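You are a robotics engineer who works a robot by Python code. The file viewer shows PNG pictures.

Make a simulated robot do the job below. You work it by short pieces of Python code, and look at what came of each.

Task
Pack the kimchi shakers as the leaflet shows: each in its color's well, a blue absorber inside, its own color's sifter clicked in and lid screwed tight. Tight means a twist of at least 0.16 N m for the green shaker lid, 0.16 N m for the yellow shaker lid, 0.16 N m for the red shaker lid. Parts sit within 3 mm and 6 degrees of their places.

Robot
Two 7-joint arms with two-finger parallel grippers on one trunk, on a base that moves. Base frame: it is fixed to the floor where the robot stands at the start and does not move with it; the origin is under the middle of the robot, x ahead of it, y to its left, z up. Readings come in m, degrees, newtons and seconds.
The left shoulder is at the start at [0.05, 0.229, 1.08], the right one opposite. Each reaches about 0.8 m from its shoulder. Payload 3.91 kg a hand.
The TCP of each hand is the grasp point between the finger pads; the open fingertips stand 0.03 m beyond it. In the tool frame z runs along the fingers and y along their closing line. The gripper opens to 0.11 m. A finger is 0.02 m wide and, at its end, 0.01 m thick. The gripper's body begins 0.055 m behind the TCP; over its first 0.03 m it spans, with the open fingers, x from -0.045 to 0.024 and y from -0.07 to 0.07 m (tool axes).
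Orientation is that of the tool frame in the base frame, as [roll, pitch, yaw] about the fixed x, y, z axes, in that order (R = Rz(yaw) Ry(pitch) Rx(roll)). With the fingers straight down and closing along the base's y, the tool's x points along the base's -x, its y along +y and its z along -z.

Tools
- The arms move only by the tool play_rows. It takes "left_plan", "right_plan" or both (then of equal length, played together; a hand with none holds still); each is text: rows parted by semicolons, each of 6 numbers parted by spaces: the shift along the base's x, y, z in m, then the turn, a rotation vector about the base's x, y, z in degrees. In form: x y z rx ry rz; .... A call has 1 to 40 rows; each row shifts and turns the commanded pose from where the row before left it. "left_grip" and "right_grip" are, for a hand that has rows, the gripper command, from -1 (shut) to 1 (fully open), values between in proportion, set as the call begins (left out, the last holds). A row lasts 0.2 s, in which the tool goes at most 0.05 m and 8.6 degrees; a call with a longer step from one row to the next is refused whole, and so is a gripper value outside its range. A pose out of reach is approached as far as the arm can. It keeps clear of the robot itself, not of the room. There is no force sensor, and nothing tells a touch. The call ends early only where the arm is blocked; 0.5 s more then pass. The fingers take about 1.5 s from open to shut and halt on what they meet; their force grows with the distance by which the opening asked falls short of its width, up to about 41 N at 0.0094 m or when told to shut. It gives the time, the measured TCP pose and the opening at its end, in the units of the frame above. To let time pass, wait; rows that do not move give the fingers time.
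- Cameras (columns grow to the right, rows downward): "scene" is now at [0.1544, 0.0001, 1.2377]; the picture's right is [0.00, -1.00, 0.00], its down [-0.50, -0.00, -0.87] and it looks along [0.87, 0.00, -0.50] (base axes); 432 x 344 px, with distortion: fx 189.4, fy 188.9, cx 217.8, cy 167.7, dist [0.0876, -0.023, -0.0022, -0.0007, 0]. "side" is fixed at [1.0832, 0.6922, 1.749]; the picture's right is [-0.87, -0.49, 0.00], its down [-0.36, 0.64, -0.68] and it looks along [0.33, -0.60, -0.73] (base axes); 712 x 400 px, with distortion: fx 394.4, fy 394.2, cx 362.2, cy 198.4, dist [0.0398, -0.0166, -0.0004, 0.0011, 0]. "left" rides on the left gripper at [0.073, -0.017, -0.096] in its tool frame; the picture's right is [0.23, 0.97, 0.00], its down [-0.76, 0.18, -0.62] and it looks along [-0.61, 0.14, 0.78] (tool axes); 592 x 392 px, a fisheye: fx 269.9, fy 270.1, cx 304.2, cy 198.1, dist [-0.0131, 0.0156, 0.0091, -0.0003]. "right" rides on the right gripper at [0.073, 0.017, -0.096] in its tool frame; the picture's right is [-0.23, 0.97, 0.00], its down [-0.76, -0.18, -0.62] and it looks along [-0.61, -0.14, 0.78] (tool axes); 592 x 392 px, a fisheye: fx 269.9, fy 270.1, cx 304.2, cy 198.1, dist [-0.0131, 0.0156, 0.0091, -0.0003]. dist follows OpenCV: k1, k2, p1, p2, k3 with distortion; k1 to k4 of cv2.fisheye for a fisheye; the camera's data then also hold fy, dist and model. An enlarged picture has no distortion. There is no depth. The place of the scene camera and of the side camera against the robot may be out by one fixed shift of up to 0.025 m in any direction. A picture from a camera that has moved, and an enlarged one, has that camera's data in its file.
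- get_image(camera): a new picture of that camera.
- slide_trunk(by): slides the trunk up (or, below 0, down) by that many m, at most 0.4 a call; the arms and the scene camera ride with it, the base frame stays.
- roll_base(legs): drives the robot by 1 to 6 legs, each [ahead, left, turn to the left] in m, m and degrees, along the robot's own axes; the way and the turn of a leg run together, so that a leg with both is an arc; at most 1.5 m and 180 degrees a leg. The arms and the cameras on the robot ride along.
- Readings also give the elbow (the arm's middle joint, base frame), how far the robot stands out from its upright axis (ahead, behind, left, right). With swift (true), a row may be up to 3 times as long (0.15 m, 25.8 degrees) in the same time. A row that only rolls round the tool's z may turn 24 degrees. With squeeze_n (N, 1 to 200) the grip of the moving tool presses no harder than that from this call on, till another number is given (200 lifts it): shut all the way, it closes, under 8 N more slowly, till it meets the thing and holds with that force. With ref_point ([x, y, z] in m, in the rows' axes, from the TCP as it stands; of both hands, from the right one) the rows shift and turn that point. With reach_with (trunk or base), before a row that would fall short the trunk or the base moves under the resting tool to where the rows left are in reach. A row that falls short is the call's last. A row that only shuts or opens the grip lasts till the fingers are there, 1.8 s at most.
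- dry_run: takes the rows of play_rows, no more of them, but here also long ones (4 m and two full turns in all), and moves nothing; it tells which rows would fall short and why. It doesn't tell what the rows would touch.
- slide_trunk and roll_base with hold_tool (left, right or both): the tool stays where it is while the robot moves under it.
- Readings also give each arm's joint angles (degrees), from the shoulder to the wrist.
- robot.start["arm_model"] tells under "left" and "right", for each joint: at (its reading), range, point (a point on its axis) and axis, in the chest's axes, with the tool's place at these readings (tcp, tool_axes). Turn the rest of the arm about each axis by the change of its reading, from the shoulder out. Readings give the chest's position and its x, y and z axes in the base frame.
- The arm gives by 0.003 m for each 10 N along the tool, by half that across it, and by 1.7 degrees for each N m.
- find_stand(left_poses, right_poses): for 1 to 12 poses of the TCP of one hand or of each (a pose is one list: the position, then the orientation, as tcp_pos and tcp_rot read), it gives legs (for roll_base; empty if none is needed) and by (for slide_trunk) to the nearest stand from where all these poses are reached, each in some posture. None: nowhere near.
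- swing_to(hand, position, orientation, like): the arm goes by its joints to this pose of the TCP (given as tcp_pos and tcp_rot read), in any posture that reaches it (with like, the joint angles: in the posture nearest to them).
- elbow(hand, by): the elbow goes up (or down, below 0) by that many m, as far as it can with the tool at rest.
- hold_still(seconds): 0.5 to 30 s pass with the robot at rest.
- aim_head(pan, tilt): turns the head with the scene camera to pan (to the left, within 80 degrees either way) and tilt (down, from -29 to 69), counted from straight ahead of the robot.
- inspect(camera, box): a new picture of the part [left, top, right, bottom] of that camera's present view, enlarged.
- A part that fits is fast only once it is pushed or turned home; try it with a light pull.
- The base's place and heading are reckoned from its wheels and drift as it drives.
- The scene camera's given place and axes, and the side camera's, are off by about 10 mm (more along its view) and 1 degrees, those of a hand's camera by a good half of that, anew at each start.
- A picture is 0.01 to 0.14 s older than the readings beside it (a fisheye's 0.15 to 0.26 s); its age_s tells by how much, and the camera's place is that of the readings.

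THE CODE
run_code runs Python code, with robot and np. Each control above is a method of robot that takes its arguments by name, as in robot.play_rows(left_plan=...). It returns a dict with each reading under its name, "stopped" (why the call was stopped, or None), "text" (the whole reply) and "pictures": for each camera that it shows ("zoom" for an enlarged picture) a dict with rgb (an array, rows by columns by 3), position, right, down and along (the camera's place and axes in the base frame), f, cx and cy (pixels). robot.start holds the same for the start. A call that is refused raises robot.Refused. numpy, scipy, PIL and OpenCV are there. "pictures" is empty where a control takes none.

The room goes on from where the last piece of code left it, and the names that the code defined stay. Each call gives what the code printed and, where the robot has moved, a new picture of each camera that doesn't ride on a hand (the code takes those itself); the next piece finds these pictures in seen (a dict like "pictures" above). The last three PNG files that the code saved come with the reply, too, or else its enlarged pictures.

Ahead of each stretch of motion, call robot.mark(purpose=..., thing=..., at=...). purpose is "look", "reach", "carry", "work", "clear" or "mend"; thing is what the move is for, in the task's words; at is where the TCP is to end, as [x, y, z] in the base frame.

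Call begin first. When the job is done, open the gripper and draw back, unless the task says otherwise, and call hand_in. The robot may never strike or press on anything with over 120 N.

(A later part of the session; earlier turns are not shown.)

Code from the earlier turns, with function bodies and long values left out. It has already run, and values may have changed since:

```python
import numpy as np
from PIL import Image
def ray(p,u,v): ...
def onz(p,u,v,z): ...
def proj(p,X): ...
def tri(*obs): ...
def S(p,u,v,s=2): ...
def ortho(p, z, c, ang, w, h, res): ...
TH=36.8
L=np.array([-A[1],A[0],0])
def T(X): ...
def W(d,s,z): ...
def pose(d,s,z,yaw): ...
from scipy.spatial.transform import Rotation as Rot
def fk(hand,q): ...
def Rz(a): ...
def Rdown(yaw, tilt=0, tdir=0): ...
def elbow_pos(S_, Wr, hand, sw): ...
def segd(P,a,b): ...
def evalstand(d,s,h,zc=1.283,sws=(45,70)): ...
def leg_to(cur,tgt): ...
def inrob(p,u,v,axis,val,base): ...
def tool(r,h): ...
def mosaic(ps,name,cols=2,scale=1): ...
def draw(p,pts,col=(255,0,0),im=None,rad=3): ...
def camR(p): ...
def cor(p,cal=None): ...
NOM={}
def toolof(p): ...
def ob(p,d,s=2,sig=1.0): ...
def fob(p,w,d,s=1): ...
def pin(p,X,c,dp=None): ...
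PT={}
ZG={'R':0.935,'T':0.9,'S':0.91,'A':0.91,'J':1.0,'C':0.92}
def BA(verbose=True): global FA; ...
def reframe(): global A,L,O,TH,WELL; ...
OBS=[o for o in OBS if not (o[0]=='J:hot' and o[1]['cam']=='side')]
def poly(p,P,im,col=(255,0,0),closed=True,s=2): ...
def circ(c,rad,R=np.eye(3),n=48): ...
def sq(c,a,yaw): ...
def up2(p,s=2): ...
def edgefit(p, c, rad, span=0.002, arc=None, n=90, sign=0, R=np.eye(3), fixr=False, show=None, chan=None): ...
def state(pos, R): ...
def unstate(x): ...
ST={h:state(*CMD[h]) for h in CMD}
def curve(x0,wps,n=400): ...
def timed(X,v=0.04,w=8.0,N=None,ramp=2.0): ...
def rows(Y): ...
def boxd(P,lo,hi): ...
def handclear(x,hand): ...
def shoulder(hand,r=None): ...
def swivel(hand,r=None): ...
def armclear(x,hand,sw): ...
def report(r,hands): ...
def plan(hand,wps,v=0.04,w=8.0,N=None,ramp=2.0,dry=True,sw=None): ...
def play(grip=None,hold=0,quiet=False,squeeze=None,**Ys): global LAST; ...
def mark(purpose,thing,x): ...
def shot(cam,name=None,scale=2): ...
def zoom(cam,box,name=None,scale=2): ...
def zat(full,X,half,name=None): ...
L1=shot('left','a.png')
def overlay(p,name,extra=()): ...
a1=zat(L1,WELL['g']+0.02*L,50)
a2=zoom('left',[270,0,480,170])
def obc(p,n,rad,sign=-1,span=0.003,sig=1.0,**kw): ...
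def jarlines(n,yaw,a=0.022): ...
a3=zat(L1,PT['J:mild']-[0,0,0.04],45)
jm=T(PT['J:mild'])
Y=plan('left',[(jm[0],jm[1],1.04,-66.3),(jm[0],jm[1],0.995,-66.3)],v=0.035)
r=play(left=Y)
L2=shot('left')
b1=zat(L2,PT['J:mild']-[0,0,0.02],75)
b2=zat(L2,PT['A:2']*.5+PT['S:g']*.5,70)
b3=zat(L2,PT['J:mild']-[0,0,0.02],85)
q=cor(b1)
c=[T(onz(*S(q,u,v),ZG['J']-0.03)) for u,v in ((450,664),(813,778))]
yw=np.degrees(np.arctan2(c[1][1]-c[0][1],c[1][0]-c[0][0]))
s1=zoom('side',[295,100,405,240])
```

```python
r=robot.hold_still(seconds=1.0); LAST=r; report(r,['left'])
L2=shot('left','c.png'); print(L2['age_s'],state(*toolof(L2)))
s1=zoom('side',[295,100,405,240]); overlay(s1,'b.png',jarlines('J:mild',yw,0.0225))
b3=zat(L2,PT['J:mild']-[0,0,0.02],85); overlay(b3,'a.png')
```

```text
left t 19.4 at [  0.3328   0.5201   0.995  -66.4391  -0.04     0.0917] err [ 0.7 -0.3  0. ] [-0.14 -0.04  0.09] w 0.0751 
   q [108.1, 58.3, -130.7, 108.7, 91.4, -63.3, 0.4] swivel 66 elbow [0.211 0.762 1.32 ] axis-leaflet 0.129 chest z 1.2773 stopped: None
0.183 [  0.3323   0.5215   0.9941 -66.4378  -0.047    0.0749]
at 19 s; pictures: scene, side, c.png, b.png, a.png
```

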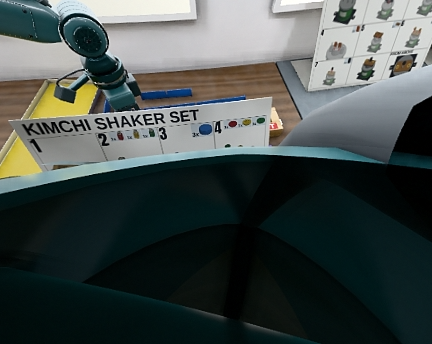

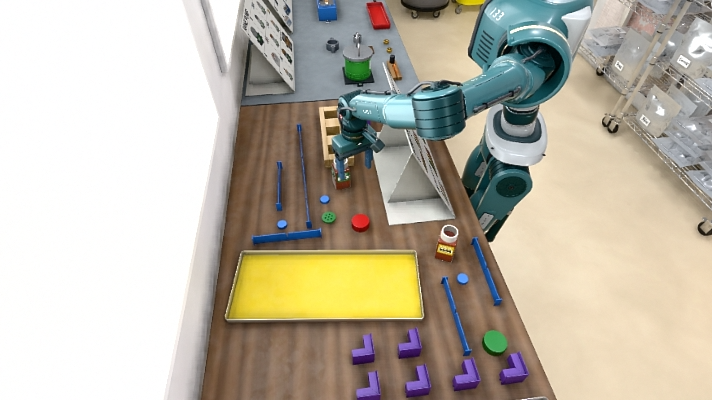

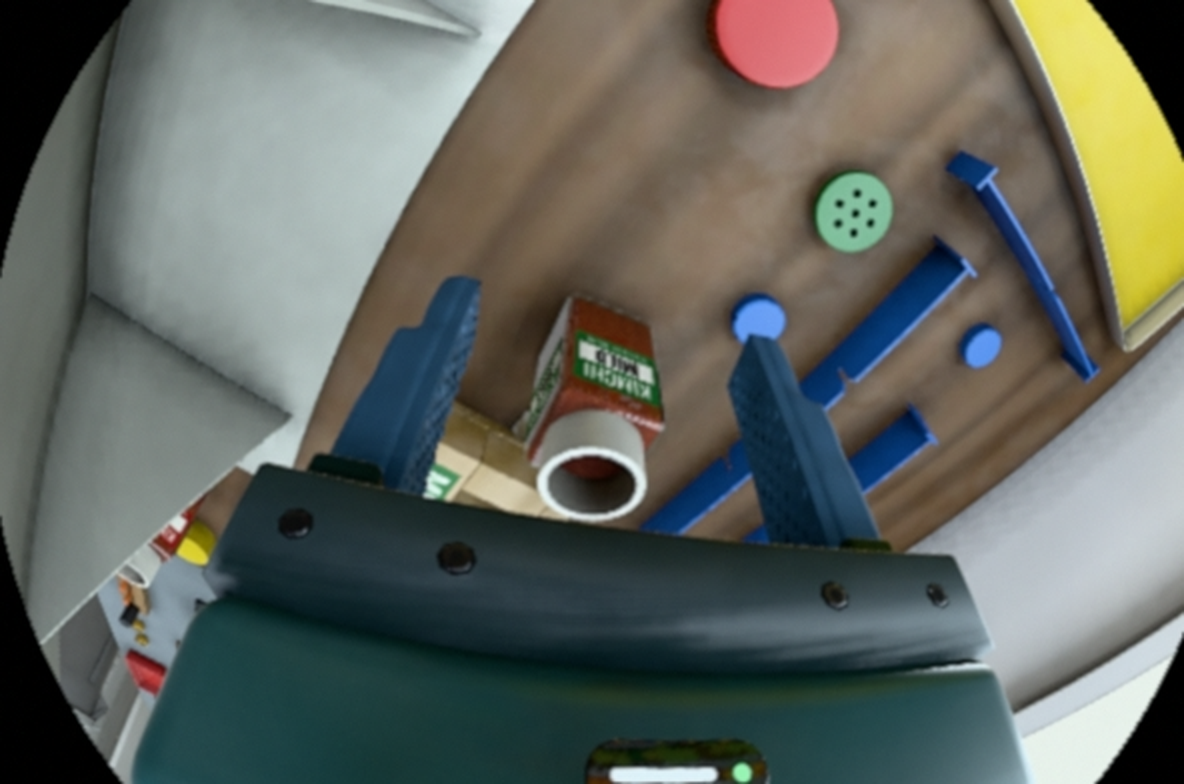

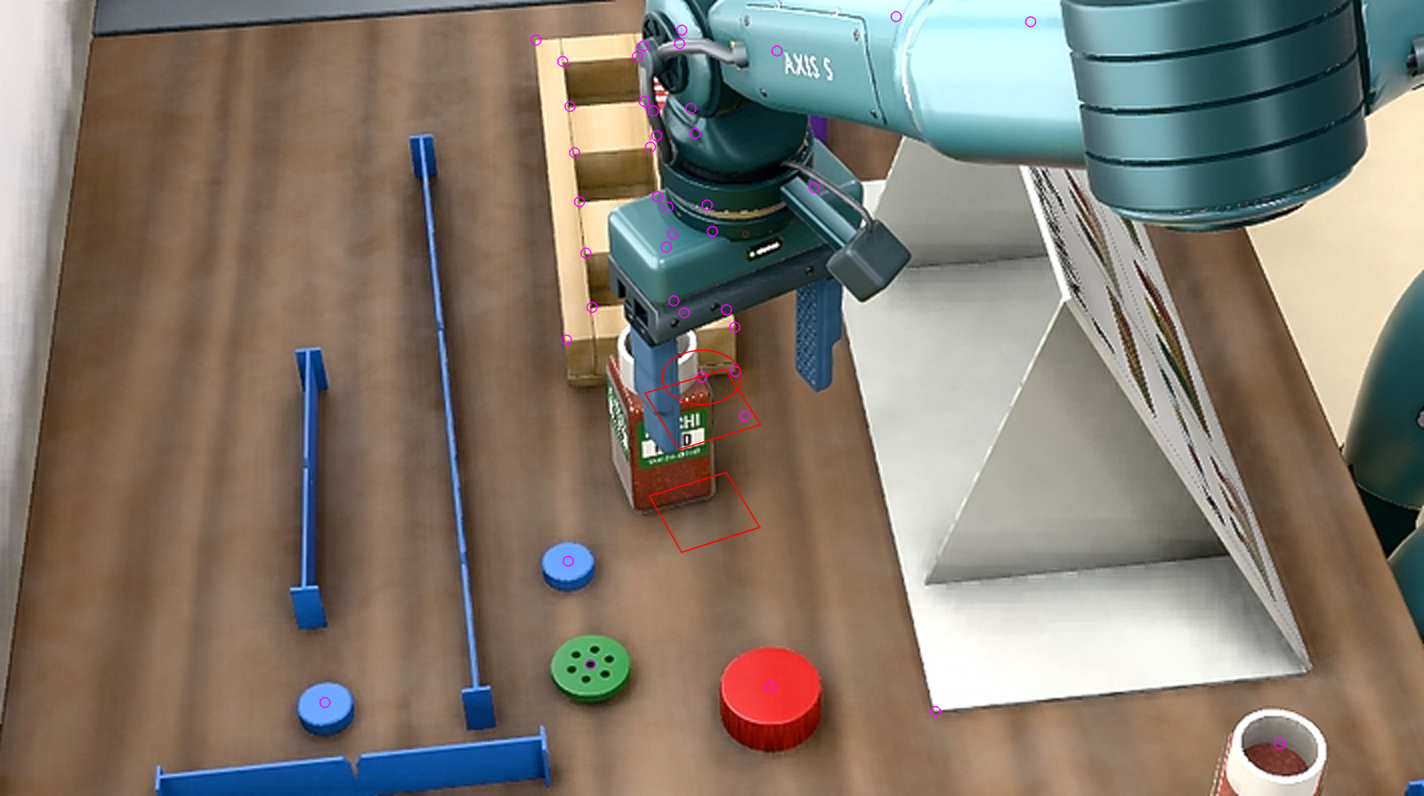

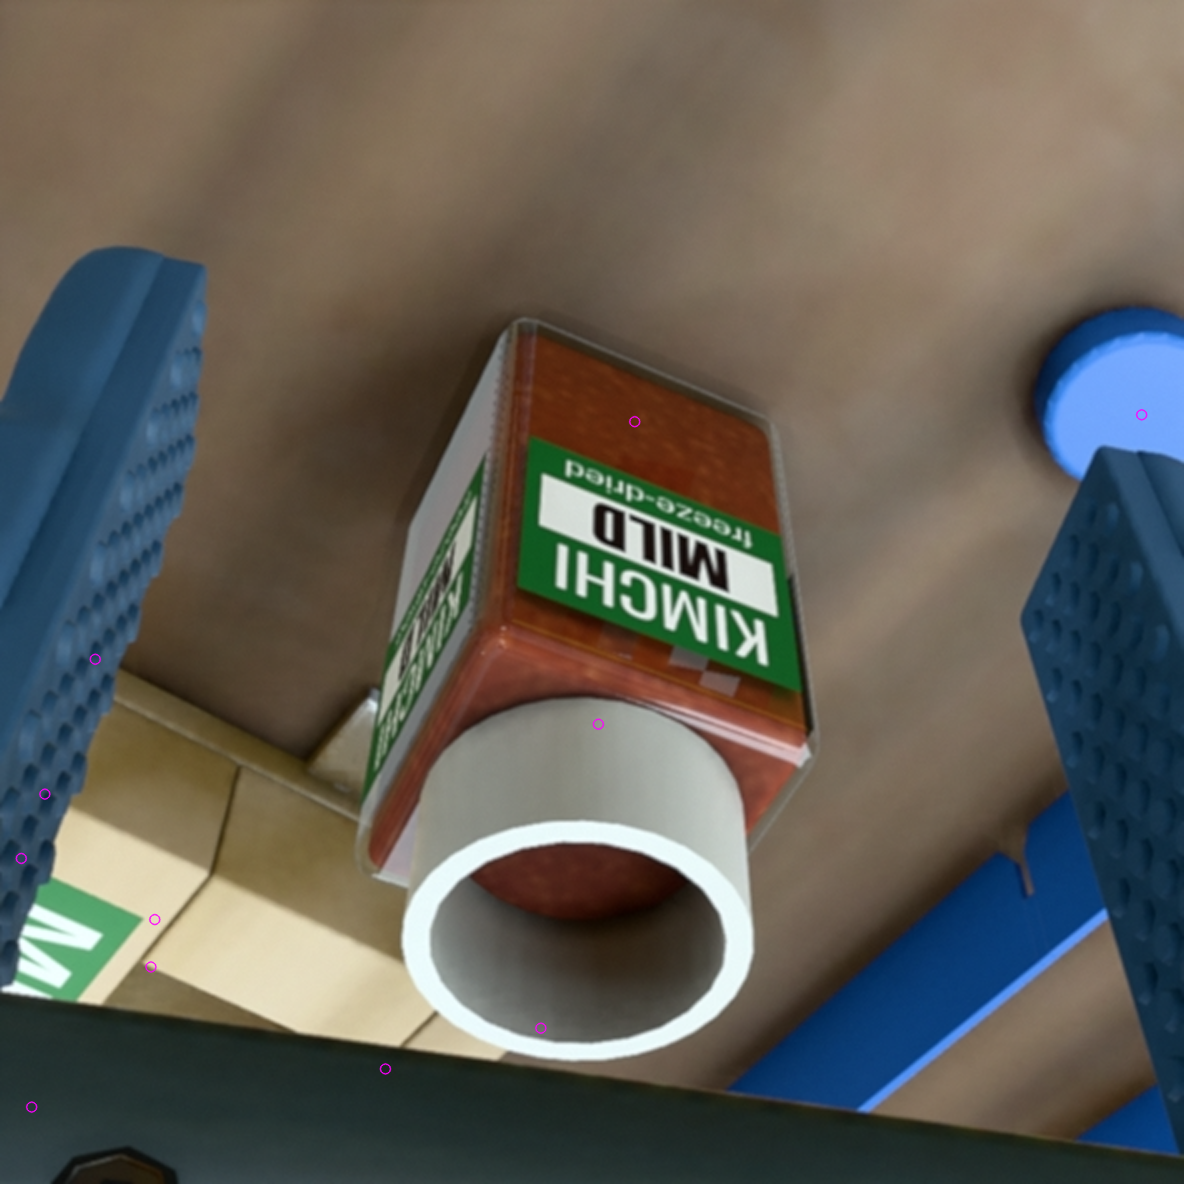

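```python
OBS[:]=[o for o in OBS if o[0]!='J:mild']
PT['J:mild']=onz(*S(cor(b3),578,945),ZG['J'])
obc(b3,'J:mild',0.02); PT['J:mild']=edgefit(cor(b3),PT['J:mild'],0.02,sign=-1)[0]
q=cor(b3); c=[T(onz(*S(q,u,v),ZG['J']-0.03)) for u,v in ((517,587),(802,694))]; yw=np.degrees(np.arctan2(c[1][1]-c[0][1],c[1][0]-c[0][0])); print(T(PT['J:mild']),yw)
overlay(b3,'a.png',jarlines('J:mild',yw,0.0225)); overlay(s1,'b.png',jarlines('J:mild',yw,0.0225))
ob(b2,{'S:g':(689,459)},sig=2); ob(b3,{'R:lgBL':(143,917),'R:gFL':(143,963)},sig=2); obc(b2,'S:g',0.0195,sig=2)
BA(); WELL={c:np.mean([PT['R:'+c+k] for k in ('FL','FR','BL','BR')],0) for c in 'gyr'}; print({c:T(WELL[c]) for c in WELL},T(PT['J:mild']))
```

```text
J:mild left r 0.0199 e 0.00005 n 89 [ 0.2 -0.4  0. ]
[0.3679 0.4612 0.9572] 11.042336904650277
S:g left r 0.0193 e 0.00006 n 90 [-1.  -0.1  0. ]
left [-1.3796 -1.7103 -3.6677] [0.4874 0.0967 0.3406] sd [0.4 0.4 0.4] [0.13 0.12 0.08]
right [ 1.1872 -1.4793  5.9991] [ 0.132  -0.3744  0.0494] sd [0.3 0.4 0.4] [0.14 0.11 0.08]
side [-2.9083 19.1311 11.6704] [-0.6006 -0.5278 -1.7943] sd [3.  2.6 3.9] [0.12 0.15 0.1 ]
finger [0.0096 0.03  ] {'A': (np.float64(0.8659), np.float64(0.0012)), 'C': (np.float64(0.8782), np.float64(0.0013)), 'J': (np.float64(0.9573), np.float64(0.0009)), 'R': (np.float64(0.8926), np.float64(0.0009)), 'S': (np.float64(0.8677), np.float64(0.0011)), 'T': (np.float64(0.8593), np.float64(0.0011))}
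rms 0.620613829652315 finger res [ 0.1  0.1  0.1 -1.   0.1  0.3 -0.6  0.3 -0.2 -0.5  0.1  0.1  0.   0.3
  0.1  0.4]
left [0.24 0.33 0.02] [ 0.03 -0.02  0.04]
left [0.08 0.04 0.05] [ 0.01 -0.01 -0.  ]
left [ 0.19 -0.01  0.09] [-0.04 -0.01 -0.01]
left [-0.25 -0.33  0.15] [-0.02  0.03  0.03]
right [-0.27 -0.03 -0.32] [-0.03  0.02  0.02]
{'g': array([0.3746, 0.3323, 0.8926]), 'y': array([0.3748, 0.2374, 0.8926]), 'r': array([0.3744, 0.1429, 0.8926])} [0.3684 0.4615 0.9573]
at 19 s; pictures: a.png, b.png
```

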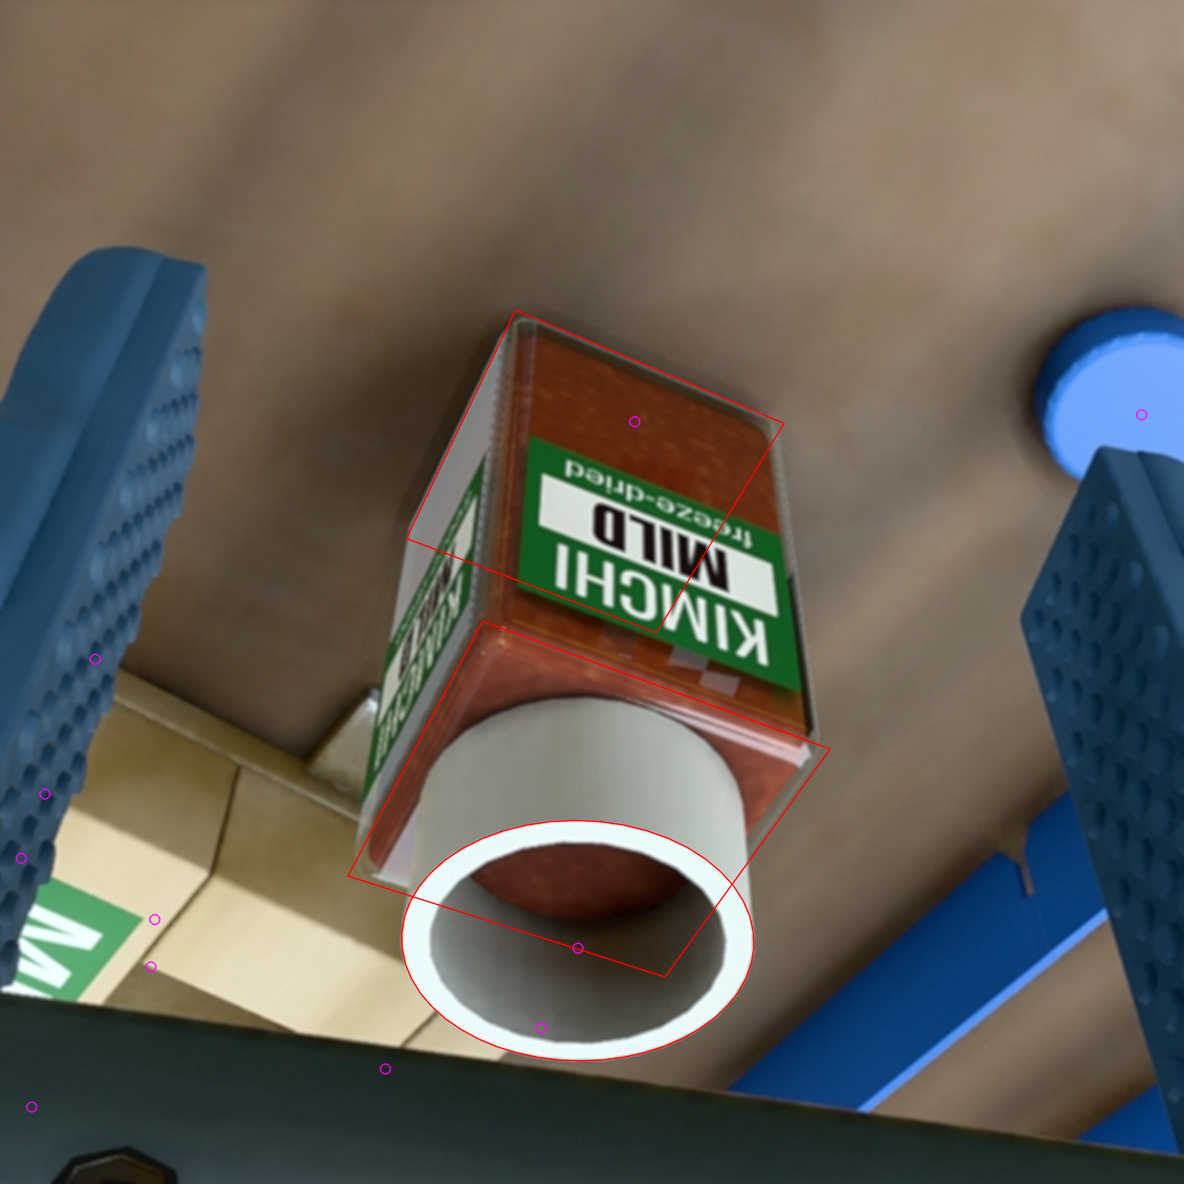

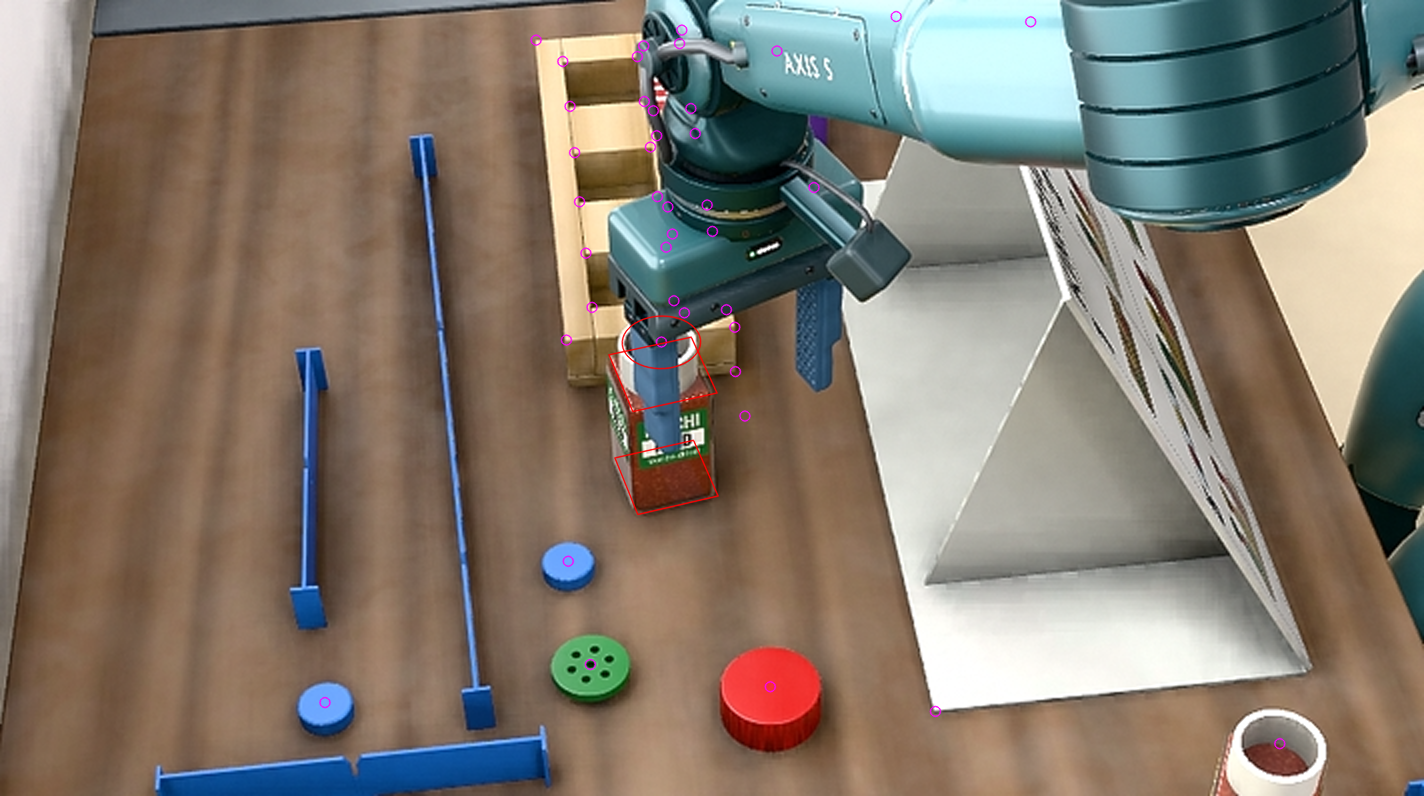

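```python
jm=T(PT['J:mild']); tg=(jm[0],jm[1]-0.0005)
mark('reach','green shaker',(*tg,0.932))
Y=plan('left',[(*tg,0.997,-79),(*tg,0.98,-79),(*tg,0.9325,-79)],v=0.025,sw=75)
r=play(left=Y)
L3=shot('left','a.png'); print(state(*toolof(L3)))
def intool(p,X): pp,RR=toolof(p); return RR.T@(X-pp)
def rim(p0,X,rad=0.02,half=75,name=None,span=0.003,sign=-1,**kw):
    z=zat(p0,X,half); im=up2(z); c,rd,e,k=edgefit(cor(z),X,rad,sign=sign,span=span,show=im,**kw)
    if name: Image.fromarray(im).save(name)
    print('circle at',T(c),'r %.4f e %.5f n %d'%(rd,e,k),'in tool',np.round(intool(z,c)*1000,1)); return c,rd,z
c,rd,z=rim(L3,PT['J:mild'],name='b.png',half=90)
```

```text
plan left 8 rows; hand-leaflet 0.030 arm axis-leaflet 0.108 every row is in reach
left t 21.4 at [  0.3693   0.4587   0.9342 -78.9393   0.1365  -0.1771] err [ 0.9 -2.3  1.7] [ 0.06  0.14 -0.18] w 0.0751 
   q [92.4, 43.9, -123.2, 91.9, 90.6, -58.5, -11.2] swivel 66 elbow [0.253 0.686 1.28 ] axis-leaflet 0.124 chest z 1.2818 stopped: None
[  0.3682   0.4581   0.9344 -79.0644   0.1205  -0.1854]
circle at [0.3687 0.4587 0.9573] r 0.0201 e 0.00004 n 58 in tool [  0.5   0.7 -22.9]
at 21 s; pictures: scene, side, a.png, b.png
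```

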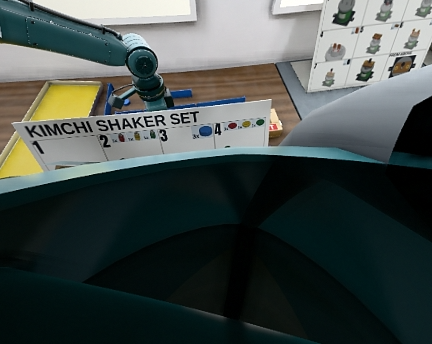

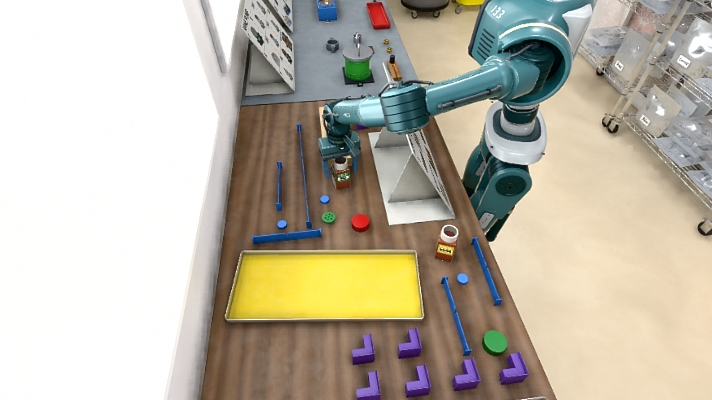

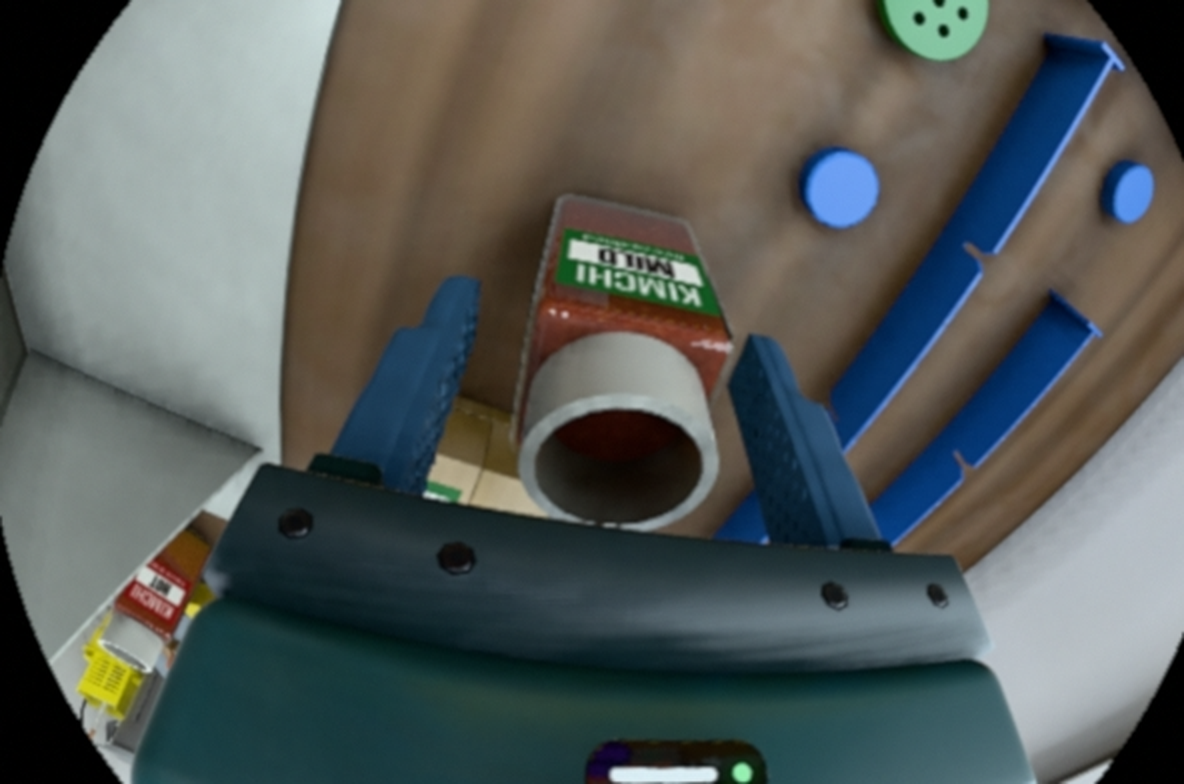

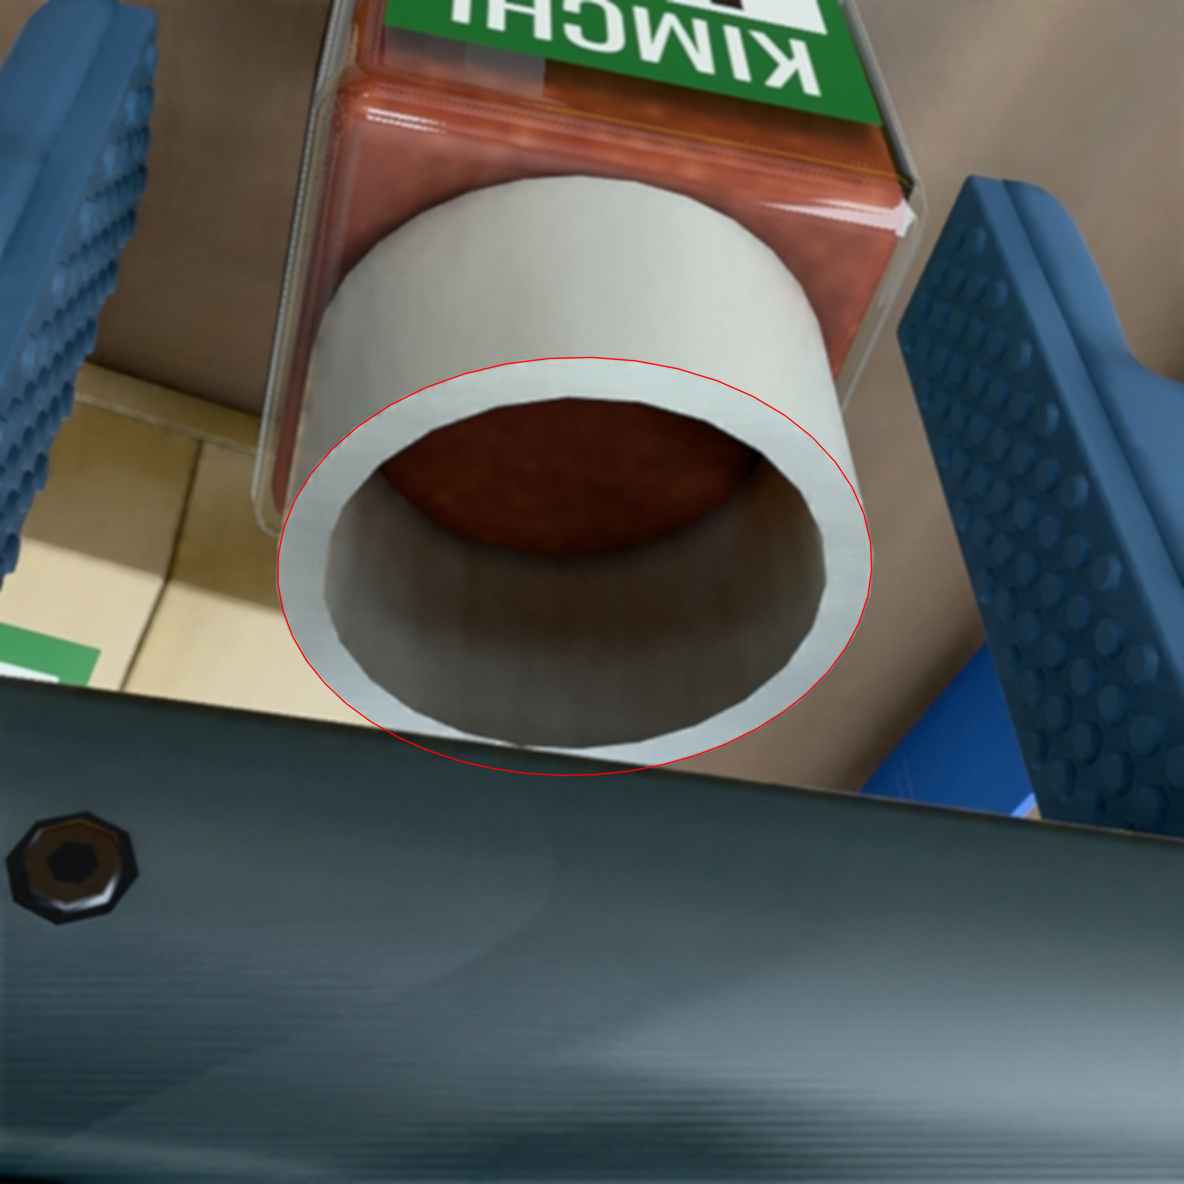

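```python
print(r['text'])
c1=zat(L3,PT['A:2'],45); obc(c1,'A:2',0.0132,sig=2)
print('label',T(onz(*S(cor(z),101,650),ZG['R']))-T(PT['R:lgBL']))
def still(h): return np.array([ST[h],ST[h]])
r=play(left=still('left'),grip=0,squeeze=25)
print(r['text'])
L4=shot('left'); print(state(*toolof(L4)))
c,rd,z=rim(L4,c,name='b.png',half=90)
print('label',T(onz(*S(cor(z),101,650),ZG['R']))-T(PT['R:lgBL']))
c1=zat(L4,PT['A:2'],45); print(T(edgefit(cor(c1),PT['A:2'],0.0132,sign=-1,span=0.003)[0])-T(PT['A:2']))
```

```text
clock: 21.4
left_tcp_pos: [1.5701, -0.0108, 0.9342]
left_tcp_rot: [179.8, -0.1, 139.6]
left_gripper_width: 0.0751
left_joint angles: [92.4, 43.9, -123.2, 91.9, 90.6, -58.5, -11.2]
left_elbow: [1.3377, 0.0948, 1.2801]
right_tcp_pos: [1.5519, -0.4357, 1.3496]
right_tcp_rot: [179.9, -0.1, -161.8]
right_gripper_width: 0.1101
right_joint angles: [116.4, 37.8, -69.4, 109.3, -55.0, 114.9, -96.5]
right_elbow: [1.5881, -0.6993, 1.401]
left joints allow a turn about the tool's z of: [160.0, -180.0]
trunk travel left (down, up): [-0.499, 0.004]
robot x, y, heading: [1.2026, -0.4064, 18.1]
stands out: [0.534, 0.295, 0.505, 0.471]
chest position: [1.2007, -0.4047, 1.2818]
chest axes: [[0.9496, 0.3136, 0.0], [-0.3136, 0.9496, 0.0001], [0.0, -0.0001, 1.0]]
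head pan, tilt: [12.1, 60.0]
A:2 left r 0.0135 e 0.00002 n 90 [ 1.  -2.1  0. ]
label [-0.0005 -0.0034  0.    ]
left t 22.9 at [  0.3694   0.4589   0.9341 -78.9393   0.1365  -0.1771] err [ 0.9 -2.1  1.6] [ 0.06  0.14 -0.18] w 0.0454 
   q [92.4, 43.9, -123.1, 91.9, 90.6, -58.5, -11.3] swivel 66 elbow [0.253 0.686 1.28 ] axis-leaflet 0.124 chest z 1.2818 stopped: None
clock: 22.9
left_tcp_pos: [1.57, -0.0106, 0.9341]
left_tcp_rot: [179.8, -0.1, 139.6]
left_gripper_width: 0.0454
left_joint angles: [92.4, 43.9, -123.1, 91.9, 90.6, -58.5, -11.3]
left_elbow: [1.3377, 0.0948, 1.2801]
right_tcp_pos: [1.5518, -0.4356, 1.3498]
right_tcp_rot: [179.9, -0.1, -161.8]
right_gripper_width: 0.1101
right_joint angles: [116.4, 37.8, -69.4, 109.3, -55.0, 114.9, -96.5]
right_elbow: [1.5881, -0.6993, 1.401]
left joints allow a turn about the tool's z of: [160.0, -180.0]
trunk travel left (down, up): [-0.499, 0.004]
robot x, y, heading: [1.2026, -0.4064, 18.1]
stands out: [0.534, 0.295, 0.506, 0.471]
chest position: [1.2007, -0.4046, 1.2818]
chest axes: [[0.9496, 0.3136, 0.0], [-0.3136, 0.9496, 0.0], [0.0, 0.0, 1.0]]
head pan, tilt: [12.1, 60.0]
[  0.3682   0.4583   0.9343 -79.0646   0.1144  -0.172 ]
circle at [0.3688 0.4582 0.9573] r 0.0201 e 0.00006 n 56 in tool [ -0.2   0.7 -23. ]
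label [-0.0006 -0.0123  0.    ]
[ 0.0008 -0.0024  0.    ]
at 23 s; pictures: scene, side, b.png
```

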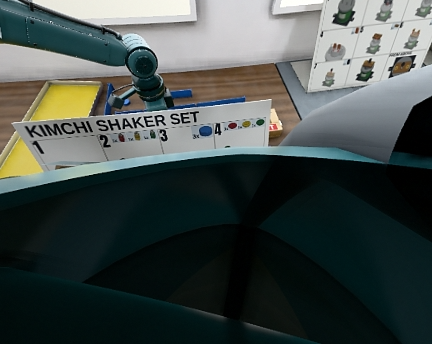

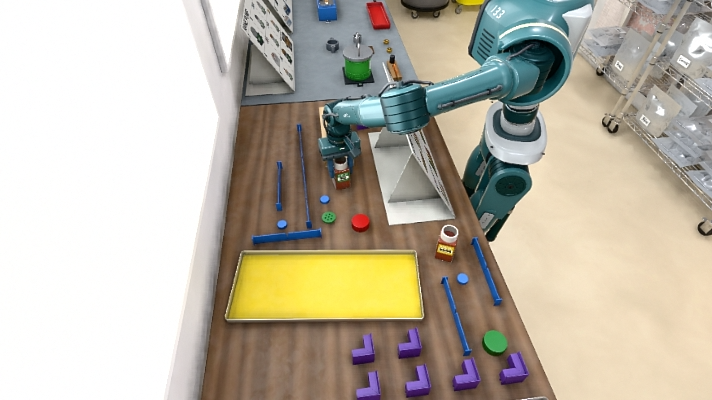

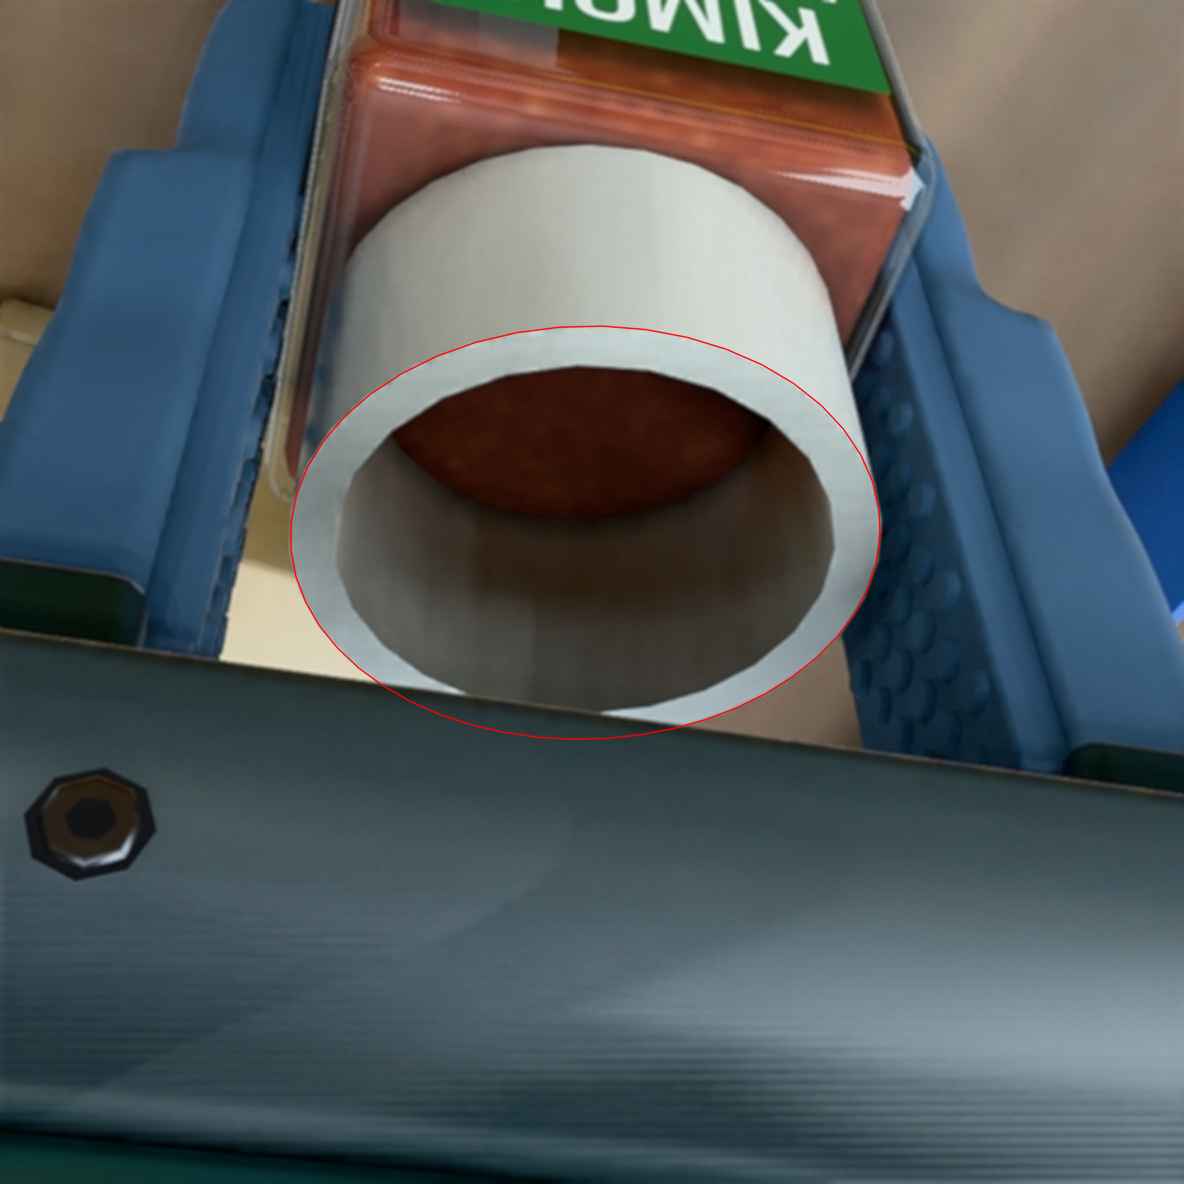

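```python
def anchor(p,x,k=0.75):
    # blend the noisy reported camera pose with the commanded one
    if 'raw' not in p: p['raw']={a:np.array(p[a]) for a in ('position','right','down','along')}
    raw=dict(p); raw.update(p['raw']); pp,RR=unstate(x); t,Rc=NOM[p['cam']]
    R1=camR(raw); R2=RR@Rc; R=Rot.from_rotvec(k*Rot.from_matrix(R2@R1.T).as_rotvec()).as_matrix()@R1
    p['position']=(1-k)*raw['position']+k*(pp+RR@t); p['right'],p['down'],p['along']=R.T; return p
for p in (a1,a2,a3,L1): anchor(p,[0.3347,0.5207,1.09,-66.6,0,0])
for p in (b1,b2,b3,L2): anchor(p,[0.3321,0.5204,0.995,-66.3,0,0])
for p in [o[1] for o in OBS if o[0]=='A:2'][-1:]+[c1,z,L3,L4]: anchor(p,ST['left'])
_zoom0=zoom; _shot0=shot
def zoom(cam,box,name=None,scale=2):
    p=_zoom0(cam,box,name,scale); return anchor(p,ST[cam]) if cam in ST else p
def shot(cam,name=None,scale=2):
    p=_shot0(cam,name,scale); return anchor(p,ST[cam]) if cam in ST else p
def refit(v=True):
    global WELL
    BA(v); WELL={c:np.mean([PT['R:'+c+k] for k in ('FL','FR','BL','BR')],0) for c in 'gyr'}; print({c:T(WELL[c]) for c in WELL})
refit()
wg=T(WELL['g']); x=ST['left']
mark('carry','green shaker',(wg[0],wg[1],0.9375))
Y=plan('left',[(x[0],x[1],0.99,-80),(wg[0],wg[1]+0.01,0.995,-90),(wg[0],wg[1],0.974,-90)],v=0.03,sw=75)
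print([ (round(y[1],3),round(y[2]-0.0732-0.8926,3)) for y in Y])
```

```text
left [-1.3671 -1.7444 -3.6674] [0.474  0.0924 0.3314] sd [0.3 0.4 0.4] [0.12 0.11 0.08]
right [ 1.2549 -1.5138  6.0023] [ 0.1189 -0.3994  0.062 ] sd [0.3 0.4 0.4] [0.13 0.11 0.07]
side [-3.6706 19.4096 12.1137] [-0.5826 -0.5084 -1.7615] sd [3.  2.6 3.9] [0.12 0.14 0.1 ]
finger [0.0096 0.03  ] {'A': (np.float64(0.8658), np.float64(0.0012)), 'C': (np.float64(0.8782), np.float64(0.0013)), 'J': (np.float64(0.9571), np.float64(0.0009)), 'R': (np.float64(0.8927), np.float64(0.0009)), 'S': (np.float64(0.8678), np.float64(0.0011)), 'T': (np.float64(0.8594), np.float64(0.0011))}
rms 0.6175082406773525 finger res [ 0.1  0.1  0.1 -1.   0.1  0.3 -0.6  0.3 -0.2 -0.4  0.1  0.2  0.   0.2
  0.1  0.3]
left [ 0.05  0.54 -0.27] [0.06 0.02 0.04]
left [-0.05  0.2   0.06] [0.02 0.   0.01]
left [ 0.21 -0.35  0.33] [-0.1  -0.03  0.02]
left [-0.17 -0.28  0.11] [-0.01  0.02 -0.01]
left [ 0.22 -0.07  0.08] [-0.   -0.02 -0.01]
right [-0.26  0.01 -0.32] [-0.02  0.02  0.02]
{'g': array([0.3748, 0.332 , 0.8927]), 'y': array([0.3749, 0.2372, 0.8927]), 'r': array([0.3745, 0.1427, 0.8927])}
plan left 8 rows; hand-leaflet 0.082 arm axis-leaflet 0.109 every row is in reach
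[(np.float64(0.461), np.float64(-0.033)), (np.float64(0.461), np.float64(-0.026)), (np.float64(0.456), np.float64(-0.004)), (np.float64(0.436), np.float64(0.018)), (np.float64(0.408), np.float64(0.026)), (np.float64(0.378), np.float64(0.027)), (np.float64(0.35), np.float64(0.022)), (np.float64(0.335), np.float64(0.013)), (np.float64(0.332), np.float64(0.008))]
at 23 s; pictures: scene, side
```

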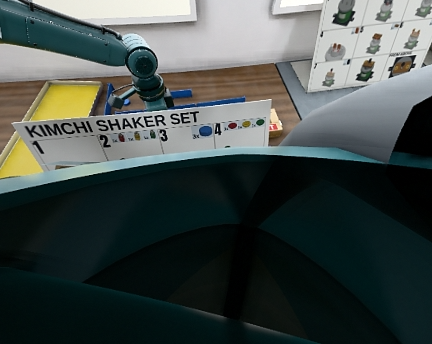

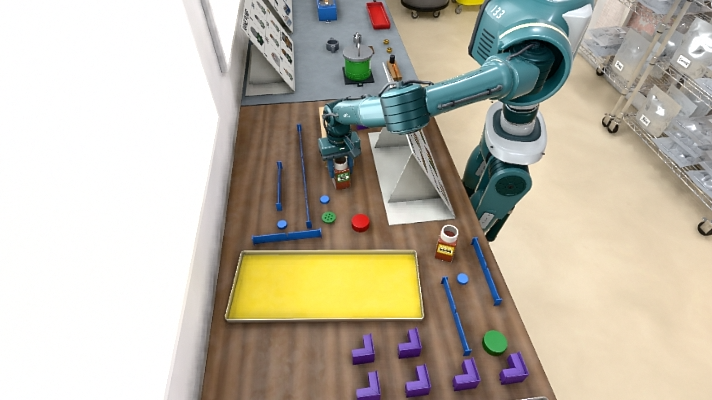

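```python
r=play(left=Y)
L5=shot('left','a.png')
def wellsq(c,z=None): 
    P=np.array([PT['R:'+c+k] for k in ('FL','FR','BR','BL')]); 
    if z is not None: P[:,2]=z
    return P
def heldjar(p,off=(0,0),zb=0.0732,a=0.023):
    pp,RR=toolof(p); return [pp+(sq([off[0],off[1],zz],a,0))@RR.T for zz in (zb,zb-0.073)]
d1=zat(L5,WELL['g']+0.015*L,50); overlay(d1,'b.png',heldjar(d1)+[wellsq('g')])
s2=zoom('side',[310,120,370,180]); overlay(s2,'c.png',heldjar(d1)+[wellsq('g')])
```

```text
left t 24.9 at [  0.375    0.3298   0.9766 -89.8391  -0.1     -0.0003] err [ 0.3 -2.3  2.6] [ 0.16 -0.1  -0.  ] w 0.0456 
   q [92.9, 25.0, -116.4, 79.2, 97.9, -65.8, -17.7] swivel 68 elbow [0.272 0.586 1.287] axis-leaflet 0.150 chest z 1.2798 stopped: None
at 25 s; pictures: scene, side, a.png, b.png, c.png
```

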